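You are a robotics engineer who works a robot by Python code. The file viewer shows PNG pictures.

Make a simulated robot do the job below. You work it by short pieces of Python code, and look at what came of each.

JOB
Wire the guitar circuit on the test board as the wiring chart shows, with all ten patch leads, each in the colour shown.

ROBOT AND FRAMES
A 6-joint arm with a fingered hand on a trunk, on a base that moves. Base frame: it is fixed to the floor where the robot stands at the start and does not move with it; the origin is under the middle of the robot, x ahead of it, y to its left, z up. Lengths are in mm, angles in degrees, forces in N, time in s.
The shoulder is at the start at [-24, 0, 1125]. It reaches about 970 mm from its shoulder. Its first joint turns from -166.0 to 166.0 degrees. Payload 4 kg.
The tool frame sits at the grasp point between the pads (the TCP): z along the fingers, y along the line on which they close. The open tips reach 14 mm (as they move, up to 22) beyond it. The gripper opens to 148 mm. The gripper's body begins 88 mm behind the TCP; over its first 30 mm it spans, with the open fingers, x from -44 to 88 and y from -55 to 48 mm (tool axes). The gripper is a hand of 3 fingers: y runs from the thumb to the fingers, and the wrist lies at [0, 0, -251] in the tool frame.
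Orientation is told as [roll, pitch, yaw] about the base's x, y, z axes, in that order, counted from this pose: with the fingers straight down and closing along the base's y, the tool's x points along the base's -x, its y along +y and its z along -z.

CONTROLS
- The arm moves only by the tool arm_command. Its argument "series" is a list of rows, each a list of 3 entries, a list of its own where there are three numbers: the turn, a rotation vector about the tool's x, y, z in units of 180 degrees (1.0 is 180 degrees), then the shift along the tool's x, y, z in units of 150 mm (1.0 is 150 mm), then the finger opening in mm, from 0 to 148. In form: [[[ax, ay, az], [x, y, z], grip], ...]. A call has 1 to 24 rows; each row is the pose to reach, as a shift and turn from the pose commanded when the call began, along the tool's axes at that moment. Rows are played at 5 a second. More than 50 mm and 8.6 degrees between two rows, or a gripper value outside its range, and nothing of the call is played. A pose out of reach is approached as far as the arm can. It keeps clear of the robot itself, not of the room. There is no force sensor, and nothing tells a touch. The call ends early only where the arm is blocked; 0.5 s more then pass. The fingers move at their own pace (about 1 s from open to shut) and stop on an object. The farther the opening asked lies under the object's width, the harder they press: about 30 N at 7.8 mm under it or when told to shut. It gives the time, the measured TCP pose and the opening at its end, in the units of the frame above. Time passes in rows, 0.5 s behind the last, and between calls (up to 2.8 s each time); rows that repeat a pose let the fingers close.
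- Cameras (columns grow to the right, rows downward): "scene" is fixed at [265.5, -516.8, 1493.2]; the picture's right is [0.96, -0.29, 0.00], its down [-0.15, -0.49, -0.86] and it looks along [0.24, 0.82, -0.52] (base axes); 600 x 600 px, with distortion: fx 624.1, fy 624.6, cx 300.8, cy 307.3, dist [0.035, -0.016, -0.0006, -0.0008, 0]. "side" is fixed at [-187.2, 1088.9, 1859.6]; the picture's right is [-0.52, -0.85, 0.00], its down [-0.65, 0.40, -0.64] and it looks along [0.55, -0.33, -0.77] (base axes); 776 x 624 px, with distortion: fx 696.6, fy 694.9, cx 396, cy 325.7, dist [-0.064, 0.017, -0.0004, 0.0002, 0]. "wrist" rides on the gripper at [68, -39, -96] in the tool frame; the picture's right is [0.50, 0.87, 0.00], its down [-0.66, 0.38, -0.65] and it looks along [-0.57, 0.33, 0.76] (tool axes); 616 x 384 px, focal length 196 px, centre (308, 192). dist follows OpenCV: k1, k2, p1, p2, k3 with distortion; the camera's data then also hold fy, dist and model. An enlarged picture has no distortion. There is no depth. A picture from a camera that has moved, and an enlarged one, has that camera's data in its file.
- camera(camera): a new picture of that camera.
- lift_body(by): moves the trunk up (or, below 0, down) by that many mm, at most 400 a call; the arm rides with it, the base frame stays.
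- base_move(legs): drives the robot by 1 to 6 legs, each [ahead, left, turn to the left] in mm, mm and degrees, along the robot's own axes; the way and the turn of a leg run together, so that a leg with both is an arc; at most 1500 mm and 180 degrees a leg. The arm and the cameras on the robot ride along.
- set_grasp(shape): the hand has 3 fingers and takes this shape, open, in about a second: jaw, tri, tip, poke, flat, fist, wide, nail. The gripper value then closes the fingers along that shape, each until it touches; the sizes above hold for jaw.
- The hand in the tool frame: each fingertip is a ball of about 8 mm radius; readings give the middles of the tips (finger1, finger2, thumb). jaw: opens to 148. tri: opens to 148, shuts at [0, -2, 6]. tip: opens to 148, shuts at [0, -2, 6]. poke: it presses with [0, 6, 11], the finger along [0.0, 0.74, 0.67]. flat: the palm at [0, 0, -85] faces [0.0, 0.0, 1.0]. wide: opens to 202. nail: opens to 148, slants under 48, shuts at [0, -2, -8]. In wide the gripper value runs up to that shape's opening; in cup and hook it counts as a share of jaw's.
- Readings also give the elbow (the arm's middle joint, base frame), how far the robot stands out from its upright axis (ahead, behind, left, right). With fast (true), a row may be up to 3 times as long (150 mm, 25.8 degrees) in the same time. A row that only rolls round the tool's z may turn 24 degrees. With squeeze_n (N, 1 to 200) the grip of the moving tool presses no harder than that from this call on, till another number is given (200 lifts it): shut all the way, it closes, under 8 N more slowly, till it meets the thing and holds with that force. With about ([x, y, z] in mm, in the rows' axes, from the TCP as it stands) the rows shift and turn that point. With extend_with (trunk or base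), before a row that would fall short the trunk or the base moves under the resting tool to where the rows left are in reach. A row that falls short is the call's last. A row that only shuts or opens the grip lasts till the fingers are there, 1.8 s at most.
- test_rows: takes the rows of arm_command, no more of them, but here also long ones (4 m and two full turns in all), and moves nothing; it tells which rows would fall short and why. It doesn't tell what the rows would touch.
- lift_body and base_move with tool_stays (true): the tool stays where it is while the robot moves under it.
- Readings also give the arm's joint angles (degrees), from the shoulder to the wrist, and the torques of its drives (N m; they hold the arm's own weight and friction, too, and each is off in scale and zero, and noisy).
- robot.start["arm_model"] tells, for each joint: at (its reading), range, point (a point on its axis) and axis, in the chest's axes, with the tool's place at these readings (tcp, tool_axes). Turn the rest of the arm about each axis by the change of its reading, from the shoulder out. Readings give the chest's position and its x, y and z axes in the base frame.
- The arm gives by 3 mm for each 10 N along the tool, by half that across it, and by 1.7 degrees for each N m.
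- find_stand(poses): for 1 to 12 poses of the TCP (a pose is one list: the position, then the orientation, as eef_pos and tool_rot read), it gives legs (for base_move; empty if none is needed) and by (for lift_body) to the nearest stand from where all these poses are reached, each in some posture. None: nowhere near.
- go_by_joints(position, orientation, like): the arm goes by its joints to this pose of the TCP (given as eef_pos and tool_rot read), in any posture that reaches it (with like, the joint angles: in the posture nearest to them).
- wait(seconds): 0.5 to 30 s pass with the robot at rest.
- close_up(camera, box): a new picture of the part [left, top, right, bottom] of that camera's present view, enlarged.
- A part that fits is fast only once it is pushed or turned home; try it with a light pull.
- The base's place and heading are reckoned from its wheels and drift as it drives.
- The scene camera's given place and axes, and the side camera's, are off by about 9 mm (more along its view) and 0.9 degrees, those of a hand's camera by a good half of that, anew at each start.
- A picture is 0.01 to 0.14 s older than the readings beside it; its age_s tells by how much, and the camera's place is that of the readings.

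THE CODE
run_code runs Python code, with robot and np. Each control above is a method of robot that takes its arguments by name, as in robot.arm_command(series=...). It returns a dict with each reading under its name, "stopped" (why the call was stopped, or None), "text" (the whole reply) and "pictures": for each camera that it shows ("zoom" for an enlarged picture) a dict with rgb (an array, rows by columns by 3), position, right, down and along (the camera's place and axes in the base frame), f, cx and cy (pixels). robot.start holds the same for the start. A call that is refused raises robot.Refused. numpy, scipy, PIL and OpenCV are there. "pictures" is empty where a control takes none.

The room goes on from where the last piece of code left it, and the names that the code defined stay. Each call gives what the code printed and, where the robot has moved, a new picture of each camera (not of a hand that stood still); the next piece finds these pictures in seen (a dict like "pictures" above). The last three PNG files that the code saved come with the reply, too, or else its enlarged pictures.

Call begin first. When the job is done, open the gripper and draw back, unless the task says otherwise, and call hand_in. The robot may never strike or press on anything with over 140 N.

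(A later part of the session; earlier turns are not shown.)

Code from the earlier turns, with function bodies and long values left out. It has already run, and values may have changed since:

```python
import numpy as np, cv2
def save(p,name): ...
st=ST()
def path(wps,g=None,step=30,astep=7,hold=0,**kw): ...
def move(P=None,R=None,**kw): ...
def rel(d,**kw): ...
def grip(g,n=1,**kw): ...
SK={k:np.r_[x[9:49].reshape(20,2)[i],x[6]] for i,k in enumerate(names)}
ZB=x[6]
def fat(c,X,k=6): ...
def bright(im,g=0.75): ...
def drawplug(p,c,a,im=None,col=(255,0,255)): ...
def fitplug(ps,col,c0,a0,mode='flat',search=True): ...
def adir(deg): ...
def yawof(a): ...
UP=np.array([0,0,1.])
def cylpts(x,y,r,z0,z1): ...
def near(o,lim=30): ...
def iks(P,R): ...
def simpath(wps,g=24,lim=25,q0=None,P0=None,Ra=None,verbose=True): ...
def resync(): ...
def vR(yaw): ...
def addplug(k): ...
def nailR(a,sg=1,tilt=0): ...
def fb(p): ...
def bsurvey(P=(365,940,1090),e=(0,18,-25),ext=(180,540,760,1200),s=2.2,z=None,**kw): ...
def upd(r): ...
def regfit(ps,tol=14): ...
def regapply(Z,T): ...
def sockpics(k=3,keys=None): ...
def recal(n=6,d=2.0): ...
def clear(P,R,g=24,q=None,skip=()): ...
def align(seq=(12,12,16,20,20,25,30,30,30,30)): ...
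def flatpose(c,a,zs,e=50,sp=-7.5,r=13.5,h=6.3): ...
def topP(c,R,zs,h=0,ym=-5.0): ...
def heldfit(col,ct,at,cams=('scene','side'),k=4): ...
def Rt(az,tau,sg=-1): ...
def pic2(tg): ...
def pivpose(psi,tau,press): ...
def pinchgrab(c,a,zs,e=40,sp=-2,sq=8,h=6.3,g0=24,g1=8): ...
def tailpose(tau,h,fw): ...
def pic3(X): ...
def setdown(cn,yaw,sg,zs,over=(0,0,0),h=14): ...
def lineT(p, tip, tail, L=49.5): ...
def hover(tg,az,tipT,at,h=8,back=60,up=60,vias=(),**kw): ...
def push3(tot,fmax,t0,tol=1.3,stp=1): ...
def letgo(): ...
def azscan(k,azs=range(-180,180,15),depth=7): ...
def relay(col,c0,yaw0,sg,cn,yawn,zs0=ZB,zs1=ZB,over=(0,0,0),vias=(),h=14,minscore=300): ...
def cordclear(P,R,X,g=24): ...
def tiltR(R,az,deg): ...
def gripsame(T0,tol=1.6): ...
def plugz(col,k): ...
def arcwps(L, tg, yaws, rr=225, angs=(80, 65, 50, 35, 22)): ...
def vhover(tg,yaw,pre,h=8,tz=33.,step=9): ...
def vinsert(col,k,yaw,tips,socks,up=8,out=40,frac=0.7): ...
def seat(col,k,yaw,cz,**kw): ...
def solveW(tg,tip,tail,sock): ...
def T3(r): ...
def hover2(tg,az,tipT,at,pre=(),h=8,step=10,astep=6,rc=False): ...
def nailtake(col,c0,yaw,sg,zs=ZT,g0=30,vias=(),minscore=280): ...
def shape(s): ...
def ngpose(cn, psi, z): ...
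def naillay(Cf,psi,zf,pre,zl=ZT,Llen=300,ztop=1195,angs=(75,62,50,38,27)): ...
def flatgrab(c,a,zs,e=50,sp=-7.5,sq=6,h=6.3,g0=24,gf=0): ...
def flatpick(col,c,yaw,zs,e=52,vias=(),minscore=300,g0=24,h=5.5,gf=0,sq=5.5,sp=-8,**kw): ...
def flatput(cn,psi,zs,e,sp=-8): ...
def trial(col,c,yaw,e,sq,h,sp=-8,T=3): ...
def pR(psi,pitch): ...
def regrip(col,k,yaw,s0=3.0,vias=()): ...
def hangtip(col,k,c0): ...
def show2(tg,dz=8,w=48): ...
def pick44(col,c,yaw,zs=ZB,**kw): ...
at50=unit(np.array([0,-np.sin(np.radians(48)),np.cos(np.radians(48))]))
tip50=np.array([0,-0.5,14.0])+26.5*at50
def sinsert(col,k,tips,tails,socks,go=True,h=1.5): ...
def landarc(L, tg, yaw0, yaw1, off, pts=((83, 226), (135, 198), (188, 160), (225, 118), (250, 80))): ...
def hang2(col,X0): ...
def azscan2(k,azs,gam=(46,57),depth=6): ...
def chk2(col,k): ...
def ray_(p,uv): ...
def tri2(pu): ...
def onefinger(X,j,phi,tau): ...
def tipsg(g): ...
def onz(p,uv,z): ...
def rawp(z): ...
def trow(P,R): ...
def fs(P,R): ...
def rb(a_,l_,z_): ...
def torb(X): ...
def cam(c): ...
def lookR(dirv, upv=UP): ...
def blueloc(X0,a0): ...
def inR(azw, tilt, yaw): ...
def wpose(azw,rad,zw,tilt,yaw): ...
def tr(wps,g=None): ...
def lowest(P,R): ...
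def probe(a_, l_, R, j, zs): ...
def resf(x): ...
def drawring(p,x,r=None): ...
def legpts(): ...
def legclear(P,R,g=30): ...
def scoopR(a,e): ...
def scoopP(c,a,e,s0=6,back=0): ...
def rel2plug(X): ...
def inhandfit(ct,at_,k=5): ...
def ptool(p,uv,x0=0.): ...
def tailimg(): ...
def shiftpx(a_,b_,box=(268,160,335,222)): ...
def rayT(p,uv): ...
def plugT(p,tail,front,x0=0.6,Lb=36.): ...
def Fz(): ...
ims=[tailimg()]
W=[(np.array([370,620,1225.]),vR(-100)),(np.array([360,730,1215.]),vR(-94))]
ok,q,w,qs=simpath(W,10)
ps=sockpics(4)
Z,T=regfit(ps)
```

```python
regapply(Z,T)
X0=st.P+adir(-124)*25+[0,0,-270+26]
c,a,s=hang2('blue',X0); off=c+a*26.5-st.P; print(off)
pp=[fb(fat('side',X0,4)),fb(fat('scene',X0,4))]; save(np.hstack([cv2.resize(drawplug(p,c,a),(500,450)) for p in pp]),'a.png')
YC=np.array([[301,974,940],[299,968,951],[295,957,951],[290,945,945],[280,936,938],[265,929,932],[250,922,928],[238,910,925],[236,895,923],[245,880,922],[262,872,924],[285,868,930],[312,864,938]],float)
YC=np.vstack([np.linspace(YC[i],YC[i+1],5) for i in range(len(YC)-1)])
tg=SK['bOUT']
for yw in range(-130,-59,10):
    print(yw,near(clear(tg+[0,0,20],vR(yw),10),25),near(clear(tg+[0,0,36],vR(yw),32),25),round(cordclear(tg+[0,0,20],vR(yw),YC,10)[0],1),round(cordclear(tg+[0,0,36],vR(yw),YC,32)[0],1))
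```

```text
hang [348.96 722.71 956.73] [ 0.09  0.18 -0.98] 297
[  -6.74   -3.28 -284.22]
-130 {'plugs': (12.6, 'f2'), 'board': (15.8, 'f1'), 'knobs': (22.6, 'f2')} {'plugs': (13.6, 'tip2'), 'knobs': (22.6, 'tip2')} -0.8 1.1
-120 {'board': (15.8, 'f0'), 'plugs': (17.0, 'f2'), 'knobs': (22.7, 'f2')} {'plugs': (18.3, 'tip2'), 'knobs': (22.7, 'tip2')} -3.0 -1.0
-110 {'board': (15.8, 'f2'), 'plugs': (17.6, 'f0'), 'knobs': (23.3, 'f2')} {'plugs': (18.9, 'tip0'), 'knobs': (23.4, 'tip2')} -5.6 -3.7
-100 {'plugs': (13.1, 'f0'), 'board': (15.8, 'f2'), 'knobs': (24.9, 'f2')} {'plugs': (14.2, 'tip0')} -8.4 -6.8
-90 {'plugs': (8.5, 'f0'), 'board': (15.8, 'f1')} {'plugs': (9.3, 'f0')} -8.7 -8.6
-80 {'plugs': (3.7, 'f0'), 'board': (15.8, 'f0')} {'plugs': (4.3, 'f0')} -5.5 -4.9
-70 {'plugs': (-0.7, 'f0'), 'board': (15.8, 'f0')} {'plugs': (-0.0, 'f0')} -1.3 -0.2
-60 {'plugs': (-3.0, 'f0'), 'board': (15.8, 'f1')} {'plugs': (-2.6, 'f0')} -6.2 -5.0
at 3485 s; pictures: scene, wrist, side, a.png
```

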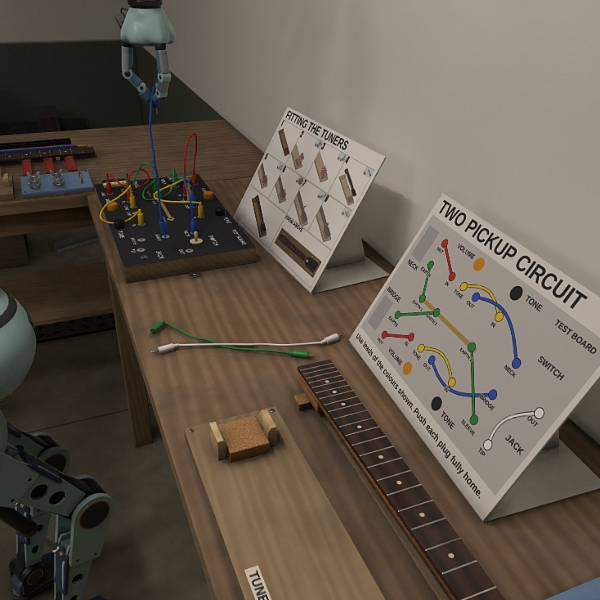

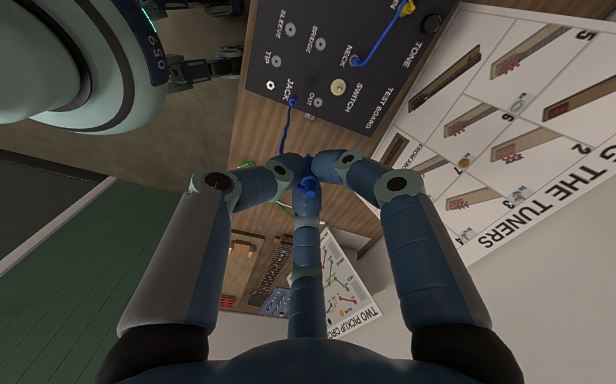

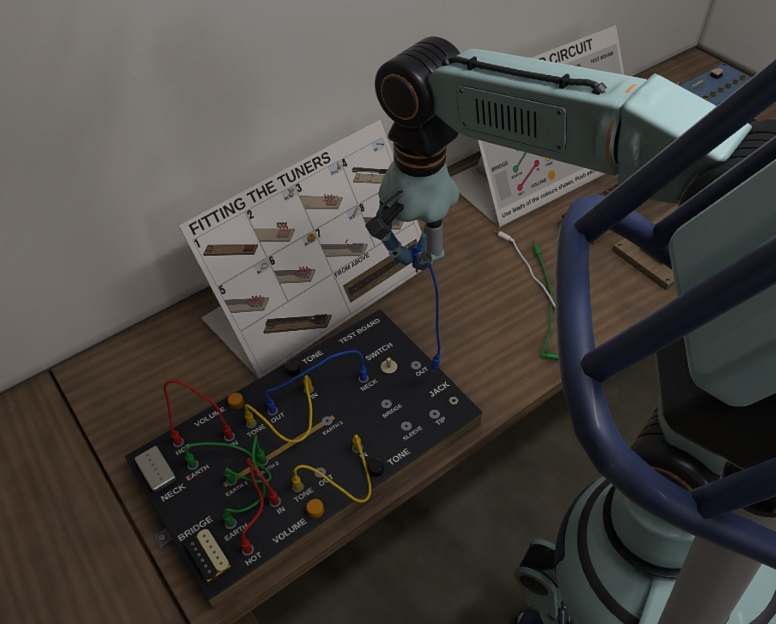

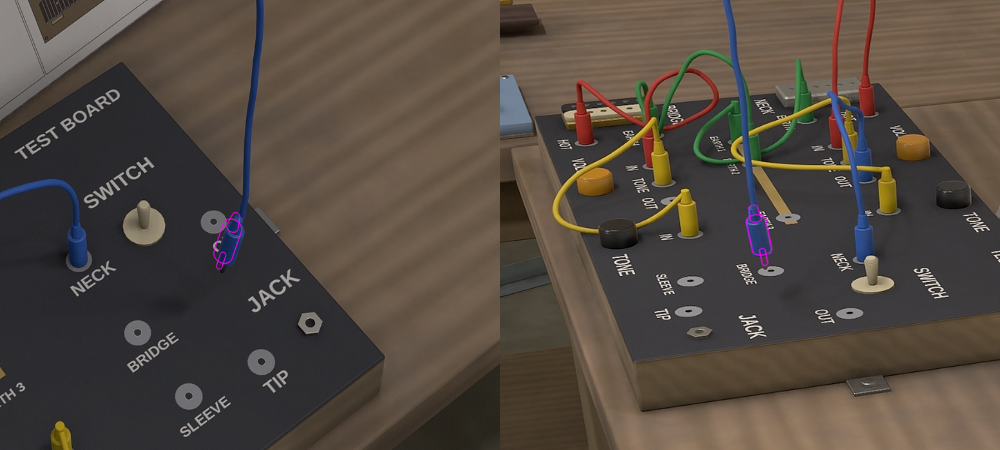

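```python
move(np.array([356,700,1205.]),vR(-100),step=4,hold=2); upd(robot.wait(seconds=10))
offs=[]
for i in range(3):
    c,a,s=hang2('blue',st.P+[-10,-10,-258]); offs.append(c+a*26.5-st.P); upd(robot.wait(seconds=0.5))
offs=np.array(offs); print(offs.round(1)); off=offs.mean(0)
L=np.array([345,686.]); tg=SK['bOUT']
pre=landarc(L,tg,-100,-112,off,pts=((30,281),(70,271),(120,247),(175,206),(220,152),(244,100)))
pre[0]=(pre[0][0]-UP*10,pre[0][1])
vhover(tg,-112,pre,tz=35.)
```

```text
hang [344.87 691.19 940.08] [ 0.12 -0.34 -0.93] 80
hang [332.3  683.67 950.13] [ 0.05  0.15 -0.99] 330
hang [344.75 689.96 940.78] [ 0.12 -0.34 -0.93] 80
[[  -8.   -17.  -288.8]
 [ -22.5  -11.5 -280.2]
 [  -8.2  -18.2 -288.1]]
  ok end q [-17.85  20.82   0.   108.24  -3.48  43.51  71.64] {'plugs': (23.1, 'tip0')}
[[9.7, 6.3, 4.3], [-8.8, 4.1, 3.5], [0.4, -8.6, 5.0]]
recal [ 0.96 -0.66 -0.26] [0.54 0.11 0.78] [-0.04 -0.09  0.01] [0. 0. 0.]
at 3515 s; pictures: scene, wrist, side, a.png
```

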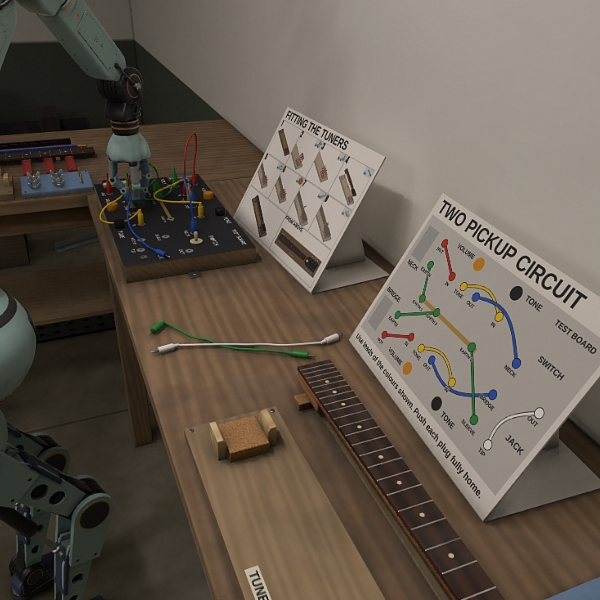

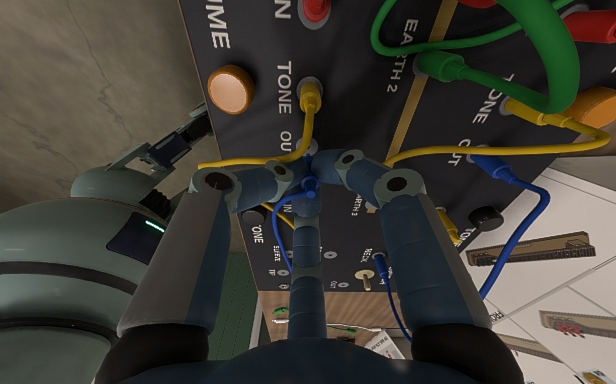

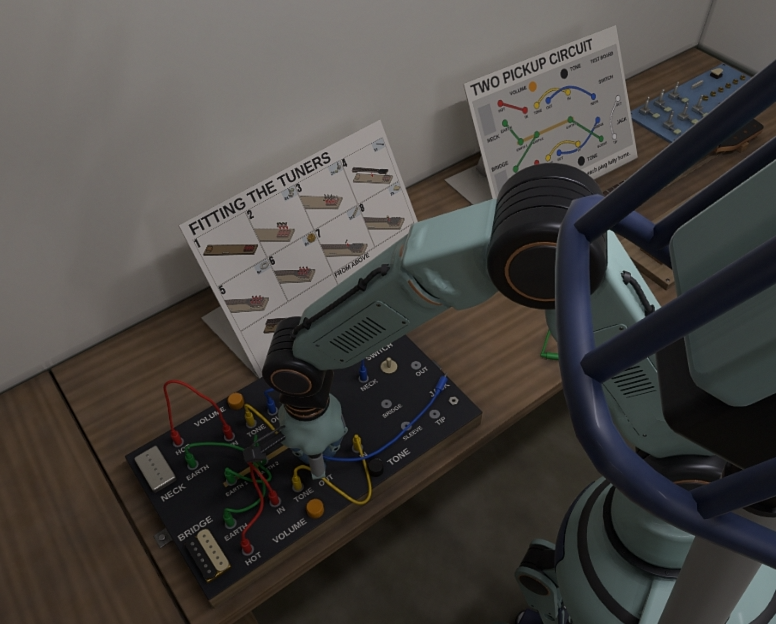

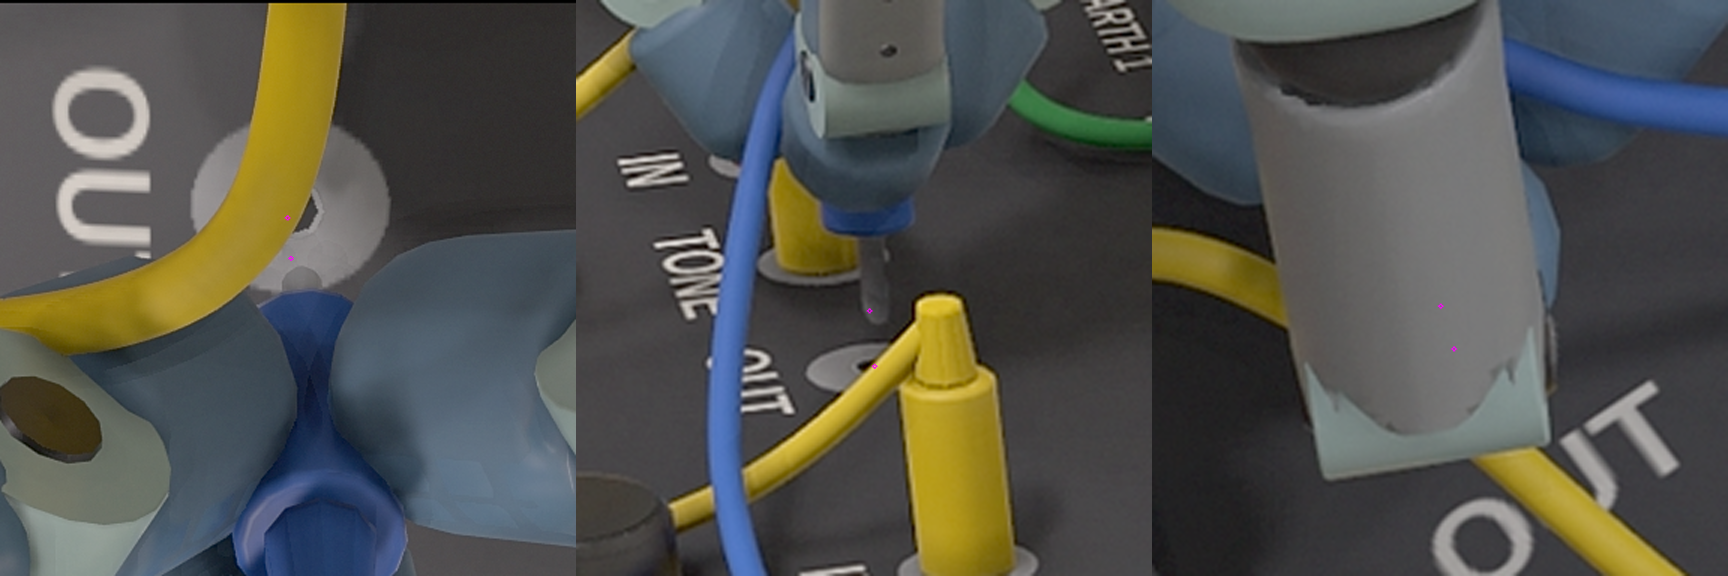

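```python
ok=vinsert('blue','bOUT',-112,[(301,277),(877,321),None],[(292,209),(873,367),None],up=4,out=45); print(ok)
if ok:
    rel([0,0,110],step=15,hold=1)
    T=bsurvey(P=(350,830,1100),e=(0,15,-25),ext=(210,520,640,1020),s=2.2); save(T[1],'b.png')
```

```text
tip-tg [ 1.13 -2.37  7.36] res [0.03 0.03] tip tool [-2.2   1.87 35.33] ang [-3.4 -4. ] world axis [ 0.03 -0.09 -1.  ]
2:1 4:1 6:3 8:5 10:5 12:7 14:8 16:10 18:11 20:11 22:14 24:17 [[9.7, 6.3, 4.3], [-8.8, 4.1, 3.5], [0.4, -8.6, 5.0]]
clear {'plugs': (19.7, 'tip0')}
  ok end q [-17.81  21.96   0.   108.55  -3.57  42.06  71.72] {'plugs': (19.0, 'tip0')}
err [ 0.8  0.4 -0.6]
shut [[8.4, 4.8, 5.5], [-7.1, 5.8, 6.5], [0.2, -10.0, 6.2]]
0.5:4 -0.8:8 -1.3:13 0.3:17 -0.0:20 [[8.6, 3.3, 6.0], [-4.2, 4.9, 5.7], [-0.1, -9.6, 5.8]]
open [[21.8, 13.5, 5.3], [-22.5, 13.3, 5.5], [0.0, -25.4, 5.9]] [-0.4  0.3 -1. ]
bOUT centre [-0.23  0.39 13.72] axis [ 0.01 -0.   -1.  ] score 155
True
  ok end q [  3.08  10.67   0.    98.17  12.62  73.23 -43.38] {}
at 3547 s; pictures: scene, wrist, side, a.png, b.png
```

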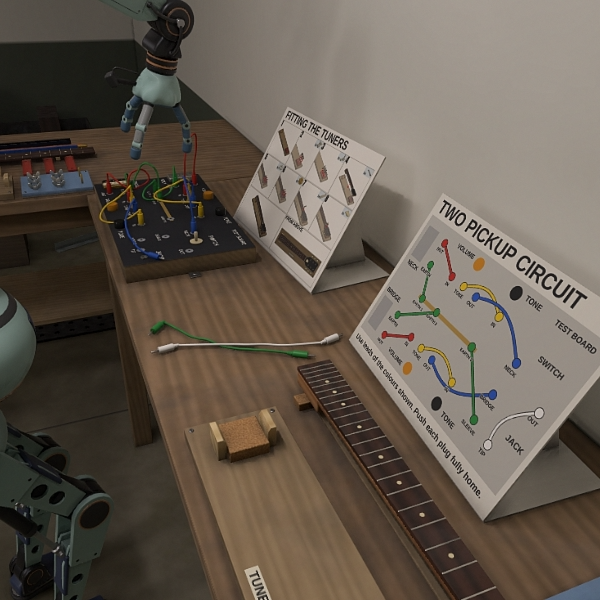

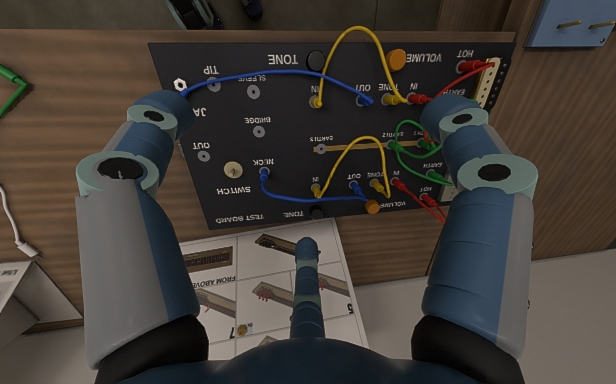

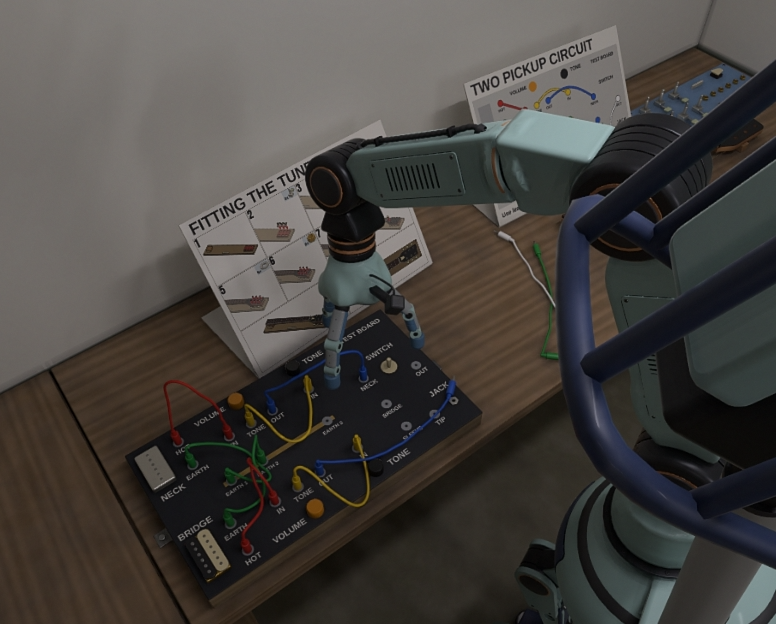

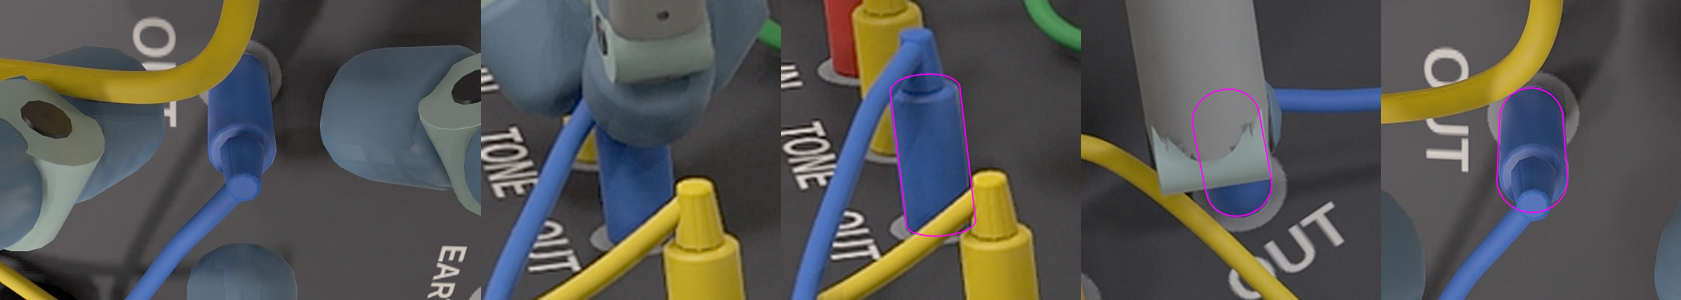

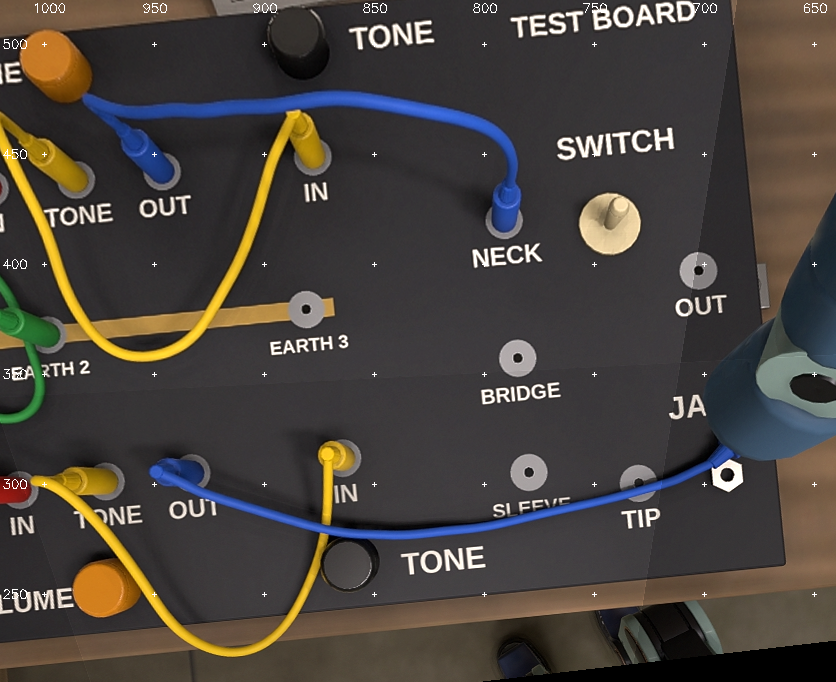

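```python
X=np.array([324,676,ZB+6]); pp=[fb(fat('side',X,6)),fb(fat('scene',X,6))]
c,a,s=fitplug(pp,'blue',X,adir(-55),'free'); print(c,a,yawof(a),s)
save(np.hstack([cv2.resize(drawplug(p,c,a),(600,500)) for p in pp]),'a.png')
P,R=flatpose(np.r_[c[:2],ZB+6],adir(yawof(a)),ZB,44); print(near(clear(P,R,24),25),[q.round() for q in iks(P,R)])
print((P+tipsg(24)@R.T).round(1))
for sg in (1,-1):
    R=nailR(adir(yawof(a)),sg); P=topP(c,R,ZB,0); print(sg,(P+tipsg(30)@R.T).round(1).tolist(),[q.round() for q in iks(P,R)])
azscan2('sBRIDGE',range(-105,-44,10))
```

```text
[323.97 679.81 906.72] [ 0.68 -0.73 -0.01] -46.98698030407239 346.29024350035957
{'board': (-0.1, 'f1')} [array([-17.,  23.,   0., 140., -79.,  49., -12.]), array([-17.,  23.,   0., 140., 101., -49., 168.])]
[[304.8 674.8 904.7]
 [330.3 698.6 904.7]
 [331.8 671.4 926.4]]
1 [[326.1, 655.0, 909.4], [298.9, 684.2, 909.4], [337.8, 693.2, 909.4]] [array([ 15.,  13.,   0., 133.,   5.,  27., 147.])]
-1 [[323.0, 706.7, 909.4], [350.3, 677.5, 909.4], [311.4, 668.5, 909.4]] [array([ 14.,  13.,   0., 132.,   4.,  27., -32.])]
sBRIDGE -105 ([27, 138, 94, 47, -160], {}) ([32, 139, 98, 60, -172], {})
sBRIDGE -95 ([28, 132, 81, 50, -157], {}) ([33, 132, 85, 62, -167], {})
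sBRIDGE -85 ([29, 126, 70, 54, -154], {}) ([33, 125, 74, 65, -163], {})
sBRIDGE -75 ([28, 120, 60, 59, -152], {}) ([31, 117, 64, 68, -160], {})
sBRIDGE -65 ([27, 113, 52, 64, -152], {}) ([30, 110, 56, 73, -158], {'switch': (17.1, 'f2')})
sBRIDGE -55 ([25, 107, 45, 69, -152], {'switch': (12.3, 'f2')}) ([28, 103, 49, 78, -157], {'switch': (5.7, 'f2'), 'plugs': (19.8, 'f1')})
sBRIDGE -45 ([23, 101, 39, 73, -153], {'switch': (-0.3, 'f2')}) ([25, 96, 42, 83, -157], {'switch': (-1.9, 'f2'), 'plugs': (19.0, 'f1')})
at 3547 s; pictures: a.png
```

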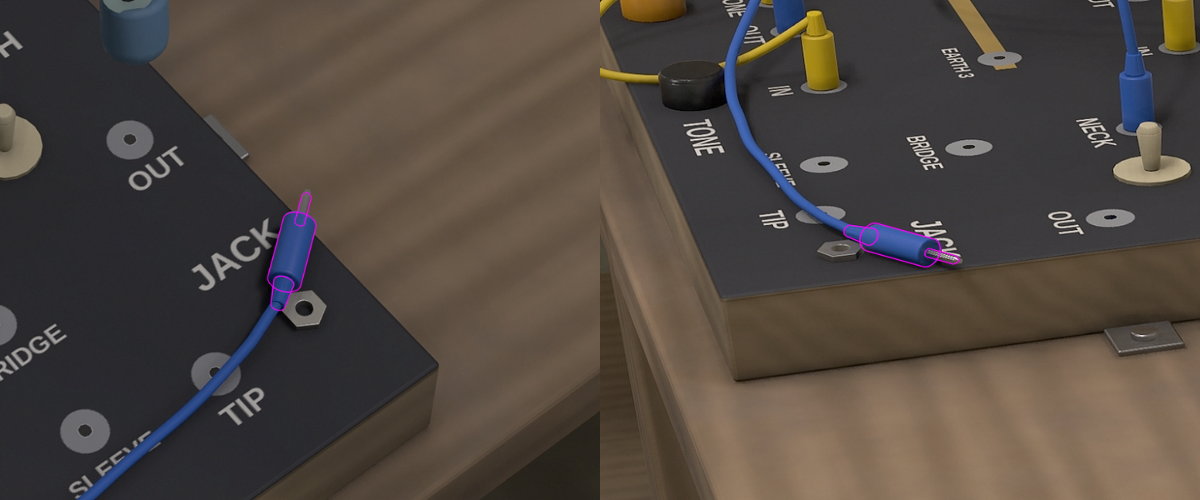

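```python
grip(70,2)
c,a=relay('blue',c,yawof(a),-1,(345,697),-62)
P,R=flatpose(np.r_[c[:2],ZB+6],adir(yawof(a)),ZB,44); print(near(clear(P,R,24),25),[q.round() for q in iks(P,R)])
```

```text
ok end q [ 14.63   6.64   0.   129.89   3.37  35.92 -30.83] {}
plug [324.55 681.4  907.11] yaw -47.7 score 414 {'board': (9.6, 'f1')} q [ 14.9   6.4   0.  130.4   3.7  35.5 -31.4] [-1.32  0.8   0.19]
down [-0.94  1.44  1.69] [7.71 7.81 7.85]
shut 15.0 [[11.2, 8.6, 5.4], [-10.6, 6.9, 5.2], [-0.6, -16.0, 6.3]] [-1.54  0.74  1.59] [8.47 8.68 7.62]
  ok end q [ 12.9   15.73   0.   127.19   3.55  29.48 -14.46] {'board': (10.5, 'f0')}
[[11.5, 6.9, 4.9], [-12.0, 7.1, 4.4], [-0.6, -16.0, 6.3]]
laid [338.16 687.41 907.11] -51.80749465998114 413.0751327054709
{'board': (-0.1, 'f1')} [array([-16.,  24.,   0., 135., -72.,  51., -17.]), array([-16.,  24.,   0., 135., 108., -51., 163.])]
at 3563 s; pictures: scene, wrist, side, a.png, b.png
```

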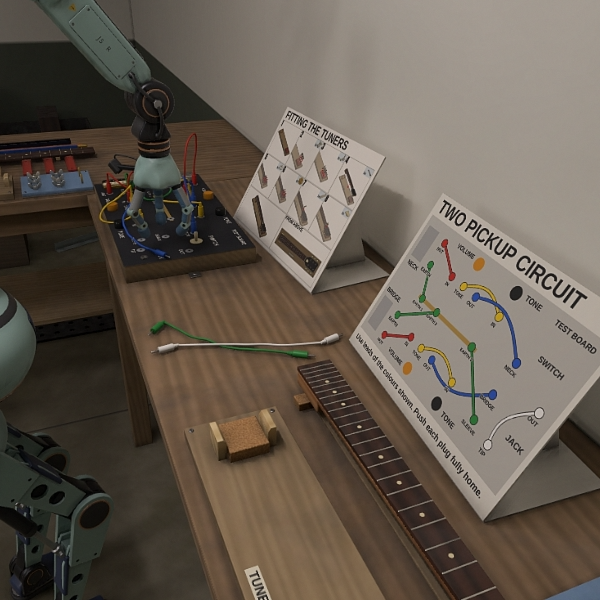

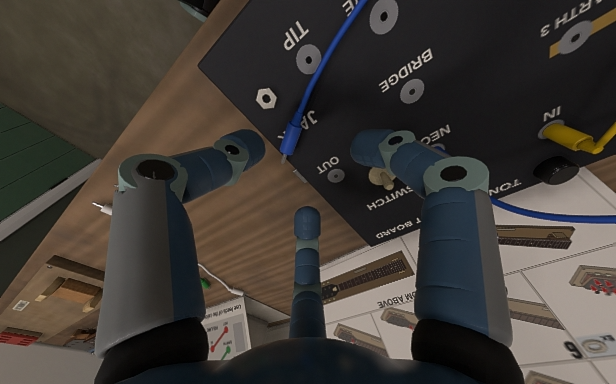

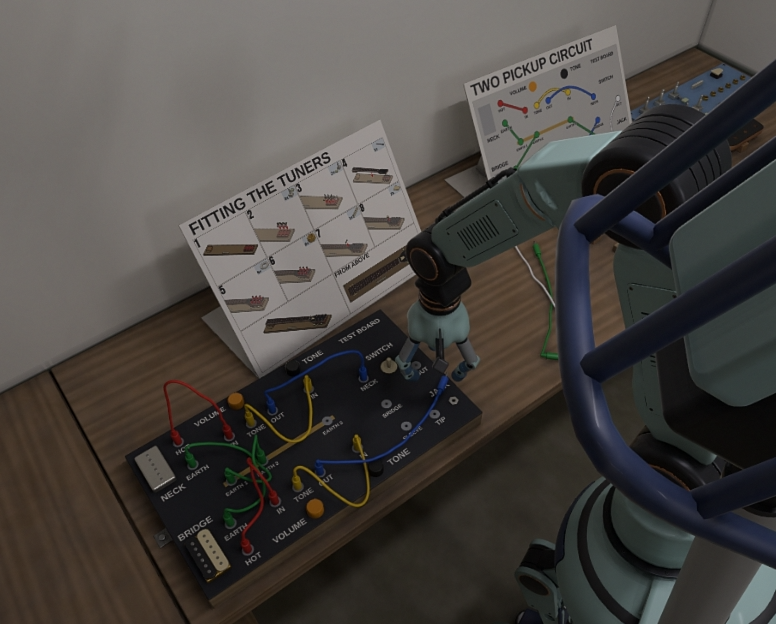

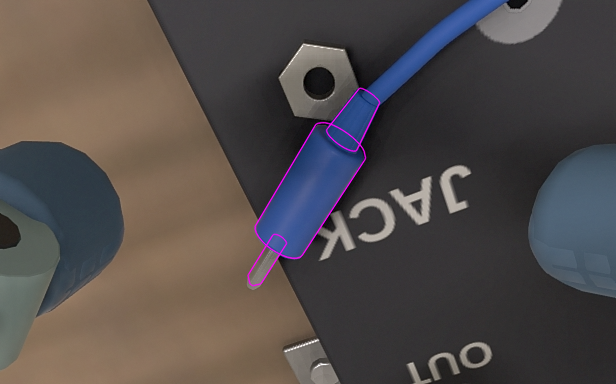

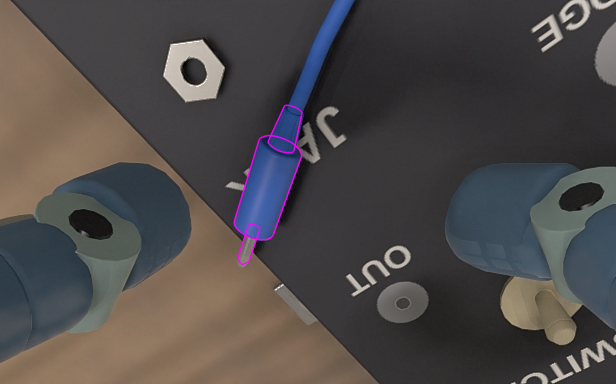

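```python
c,a=relay('blue',c,yawof(a),-1,(366,706),-50)
P,R=flatpose(np.r_[c[:2],ZB+6],adir(yawof(a)),ZB,44); print(near(clear(P,R,24),25),[q.round() for q in iks(P,R)])
NUT=cylpts(304,688,7.5,ZB,ZB+3); print(cordclear(P,R,NUT,24))
```

```text
ok end q [ 14.1    8.43   0.   127.03   3.18  36.95 -25.29] {}
plug [337.24 688.74 907.11] yaw -51.7 score 410 {'board': (9.6, 'f2')} q [ 14.2   8.5   0.  127.4   3.3  36.6 -25.5] [-2.07  1.09 -1.31]
down [-1.74  0.15  2.19] [8.69 8.89 8.79]
shut 15.2 [[11.3, 6.9, 5.8], [-10.0, 7.4, 4.0], [0.0, -14.4, 5.8]] [-2.74 -0.25  1.39] [7.88 9.67 7.91]
  ok end q [ 12.43  17.94   0.   122.93   3.23  31.5  -25.65] {'board': (10.5, 'f2')}
[[10.7, 6.7, 4.8], [-10.6, 6.9, 5.5], [0.0, -14.4, 5.8]]
laid [370.56 698.97 907.11] -43.233318969746186 387.06668117492774
{'board': (-0.1, 'f0')} [array([-14.,  24.,   0., 134., -81.,  48., -18.]), array([-14.,  24.,   0., 134.,  99., -48., 161.])]
(np.float64(7.066150531303183), 'f0', np.int64(66))
at 3576 s; pictures: scene, wrist, side, a.png, b.png
```

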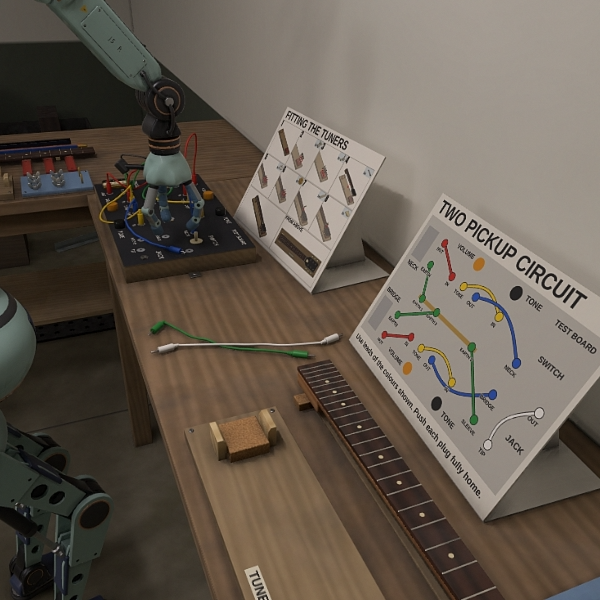

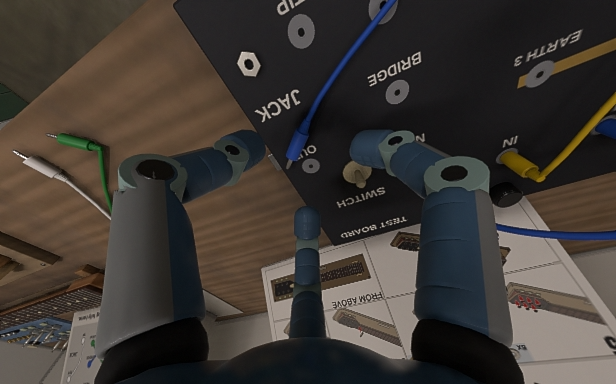

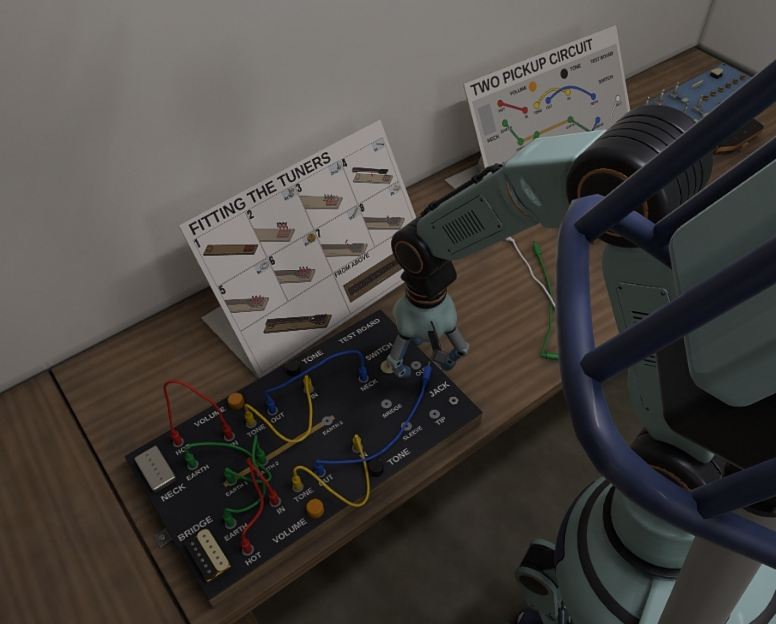

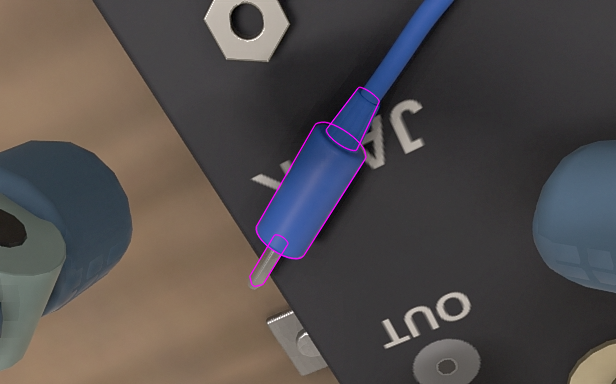

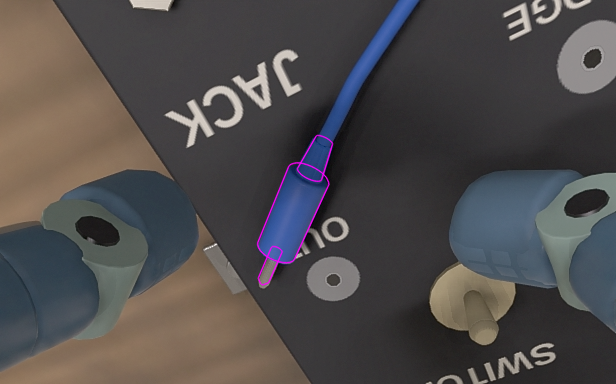

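```python
rel([0,0,30],step=12,hold=1)
ok=pick44('blue',c[:2],yawof(a),zs=ZB,minscore=250); print(ok, st.P, st.q)
if ok:
    tg=SK['sBRIDGE']
    pre=[(np.array([358,714,952.]),pR(-58,0)),(np.array([352,730,960.]),pR(-74,15)),(np.array([352,755,966.]),pR(-80,55))]
    hover2(tg,-80,tip50,at50,pre,h=9,step=8,astep=5)
```

```text
pre {'board': (-0.1, 'f0')} [array([-14.,  25.,   0., 134., -81.,  48., -19.]), array([-14.,  25.,   0., 134.,  99., -48., 161.])]
  ok end q [-17.59  16.26   0.   134.24 -71.5   52.01 -28.4 ] {}
plug [368.68 699.   907.11] yaw -43.1 score 396 {'board': (-0.1, 'f1')} q [-17.9  16.4   0.  134.6 -71.7  52.2 -27.5]
recal [-1.29  0.49 -0.38] [0.35 0.63 0.99] [ 0.01 -0.28 -0.29] [0.   0.   0.04]
again [367.83 699.62 907.11] -43.008437259211256
bias [-0.6 -0.8 -0.5] tips z [ 8.5  8.6 29.6]
shut [[12.0, 6.2, 4.2], [-11.9, 5.2, 4.3], [-0.5, -11.5, 4.0]] tips z [ 8.2  8.9 21. ]
lifted [[12.0, 6.2, 4.2], [-11.9, 5.2, 4.3], [-0.5, -11.5, 4.0]]
True [362.74 704.65 935.3 ] [-14.   21.2   0.  134.7 -78.6  48.8 -22.4]
  ok end q [  29.1    26.2     0.    122.47   64.66   59.14 -152.35] {}
[[10.7, 5.1, 4.7], [-10.8, 4.8, 4.1], [0.1, -10.6, 3.5]] [ 0.6  0.8 -0.7] [  29.3   26.5    0.   122.4   64.3   59.3 -152.5]
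at 3611 s; pictures: scene, wrist, side, b.png, a.png
```

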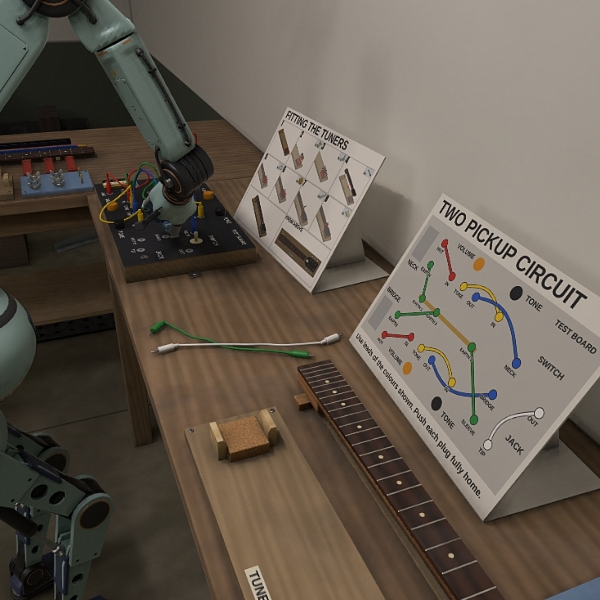

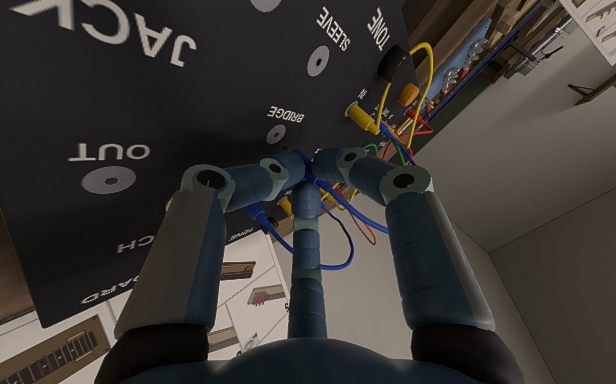

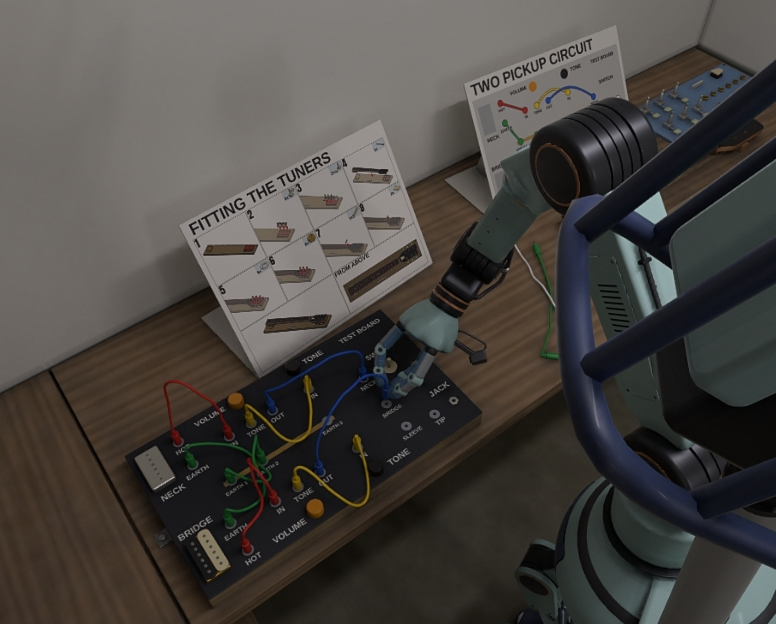

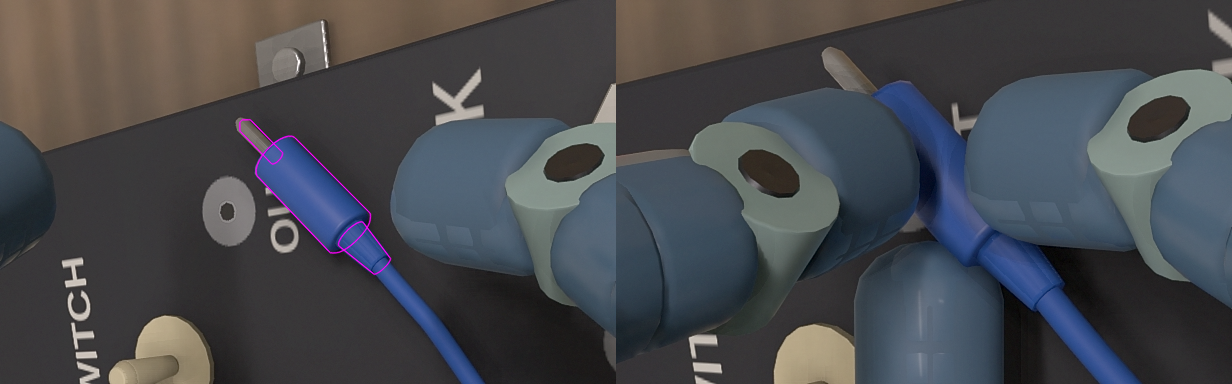

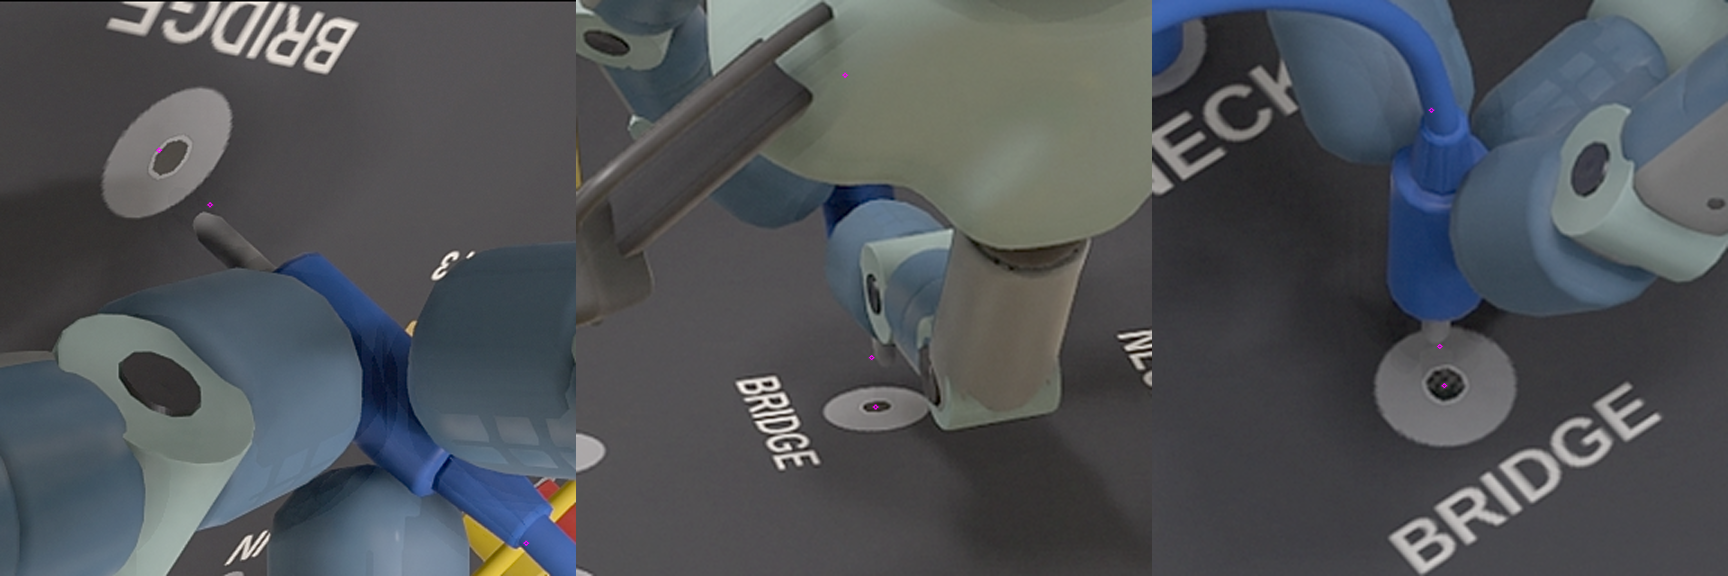

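```python
c=sinsert('blue','sBRIDGE',[(200,217),(885,364),(1437,338)],[(534,531),None,(1443,125)],[(170,158),(876,407),(1445,385)]); print(c)
for yw in range(-20,61,20):
    print(yw,near(clear(SK['sBRIDGE']+[0,0,38],vR(yw),34),30))
```

```text
tip-tg [ 2.03 -0.26  7.45] [0.16 0.15 0.  ] tail-tg [-1.22 -0.14 56.66] [0.13 0.13] len 49.3 axis [ 0.07 -0.   -1.  ] tool [ -1.73 -21.74  31.84] [-0.07 -0.75  0.66]
-1 z 938.2 F -1.3 dtips 0.0 | -2 z 937.6 F -1.1 dtips 0.0 | -3 z 937.6 F -1.1 dtips 0.0 | -4 z 935.6 F 0.2 dtips 0.0 | 
-1 z 935.9 F -0.7 dtips 0.0 | -2 z 934.7 F -0.1 dtips 1.3 | -3 z 932.9 F 1.4 dtips 0.8 | -4 z 931.7 F -0.5 dtips 1.1 | -5 z 930.7 F 1.5 dtips 1.1 | -6 z 929.9 F 1.3 dtips 1.1 | 
depth 10.0 [[9.9, 5.3, 4.1], [-10.2, 4.3, 4.0], [-0.2, -9.5, 3.8]]
open [[18.5, 10.4, 6.5], [-19.3, 11.9, 5.9], [1.0, -23.2, 6.1]] [-0.37  0.51 -2.  ]
sBRIDGE centre [-0.4  2.4 24.1] axis [-0.01 -0.09 -1.  ] score 365
[357.67 786.24 925.25]
-20 {'plugs': (17.2, 'f1')}
0 {'plugs': (22.6, 'f1')}
20 {}
40 {}
60 {'plugs': (27.8, 'f2')}
at 3624 s; pictures: scene, wrist, side, b.png, a.png
```

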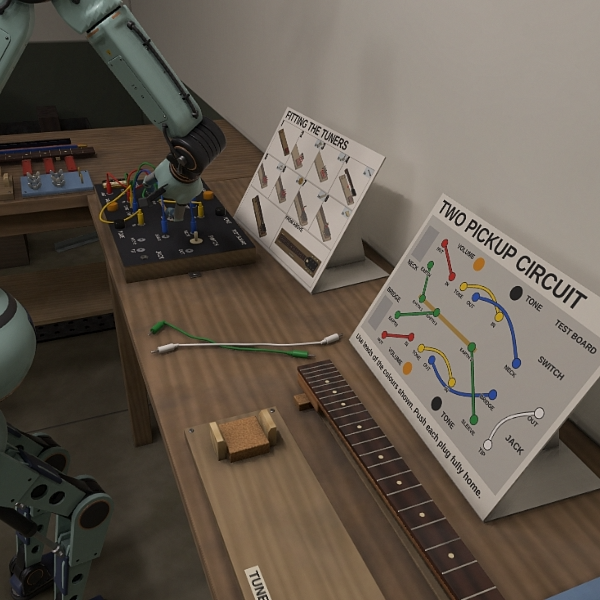

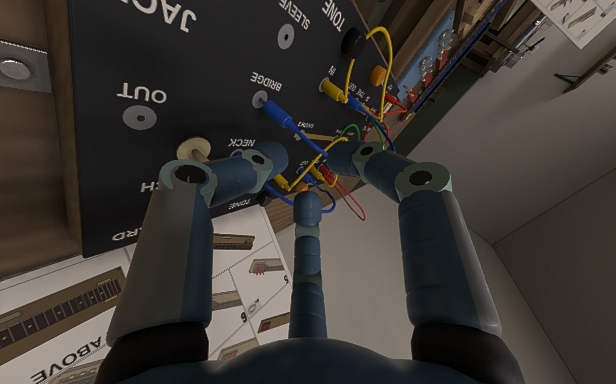

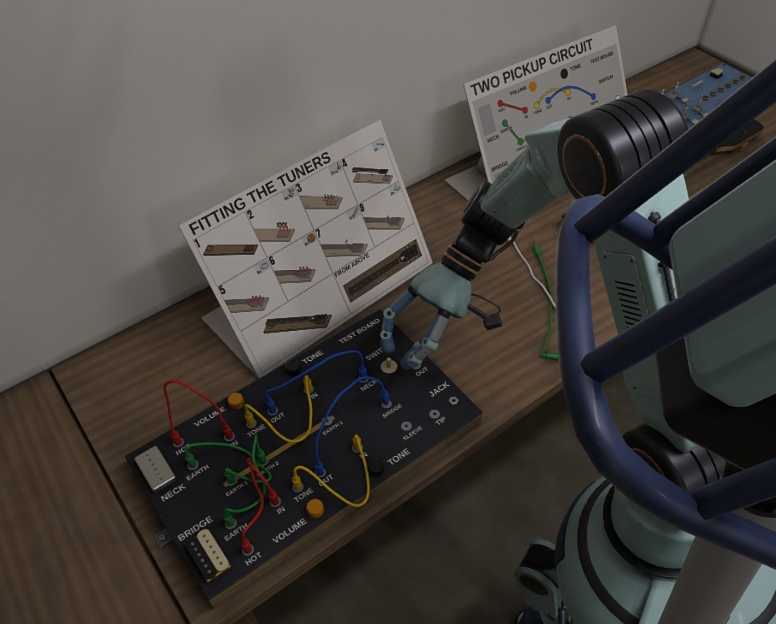

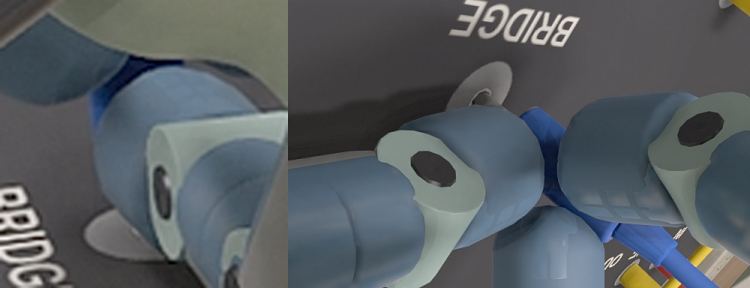

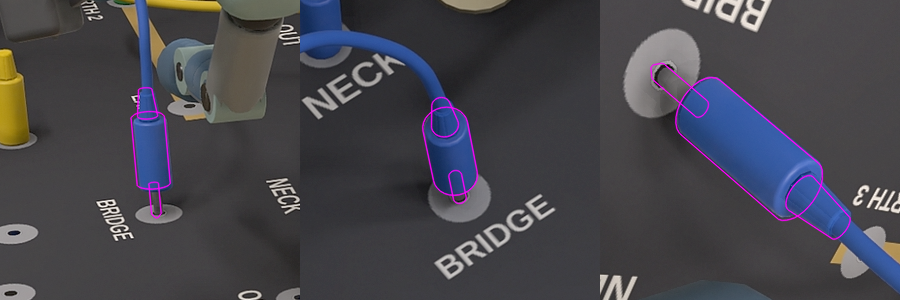

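```python
seat('blue','sBRIDGE',15,24.0,vias=[st.Pc+[0,-5,55]],up=55,step=12,astep=5); addplug('sBRIDGE')
rel([0,0,110],step=15,hold=1)
T=bsurvey(P=(350,830,1110),e=(0,15,-25),ext=(210,520,640,1020),s=2.2); save(T[1],'b.png')
```

```text
clear {}
  ok end q [  2.12   9.87   0.   115.55   0.4   46.74 -77.96] {}
err [ 0.  -1.8 -1.1]
shut [[8.0, 2.7, 5.6], [-8.9, 2.7, 5.6], [0.6, -5.1, 4.9]]
9.8:3 7.2:4 6.0:4 5.5:10 4.1:12 3.9:17 3.7:19 3.7:21 3.4:25 -0.2:19 [[8.0, 2.7, 5.6], [-8.9, 1.6, 6.5], [-0.5, -3.4, 5.2]]
open [[22.8, 13.3, 6.6], [-21.6, 12.2, 6.0], [0.6, -25.0, 5.4]] [-0.2 -0.3 -1.1]
sBRIDGE centre [-0.02  1.51 14.67] axis [-0.01 -0.09 -1.  ] score 270
  ok end q [  3.01  10.16   0.    97.24  12.54  74.61 -42.99] {}
at 3650 s; pictures: scene, wrist, side, a.png, b.png
```

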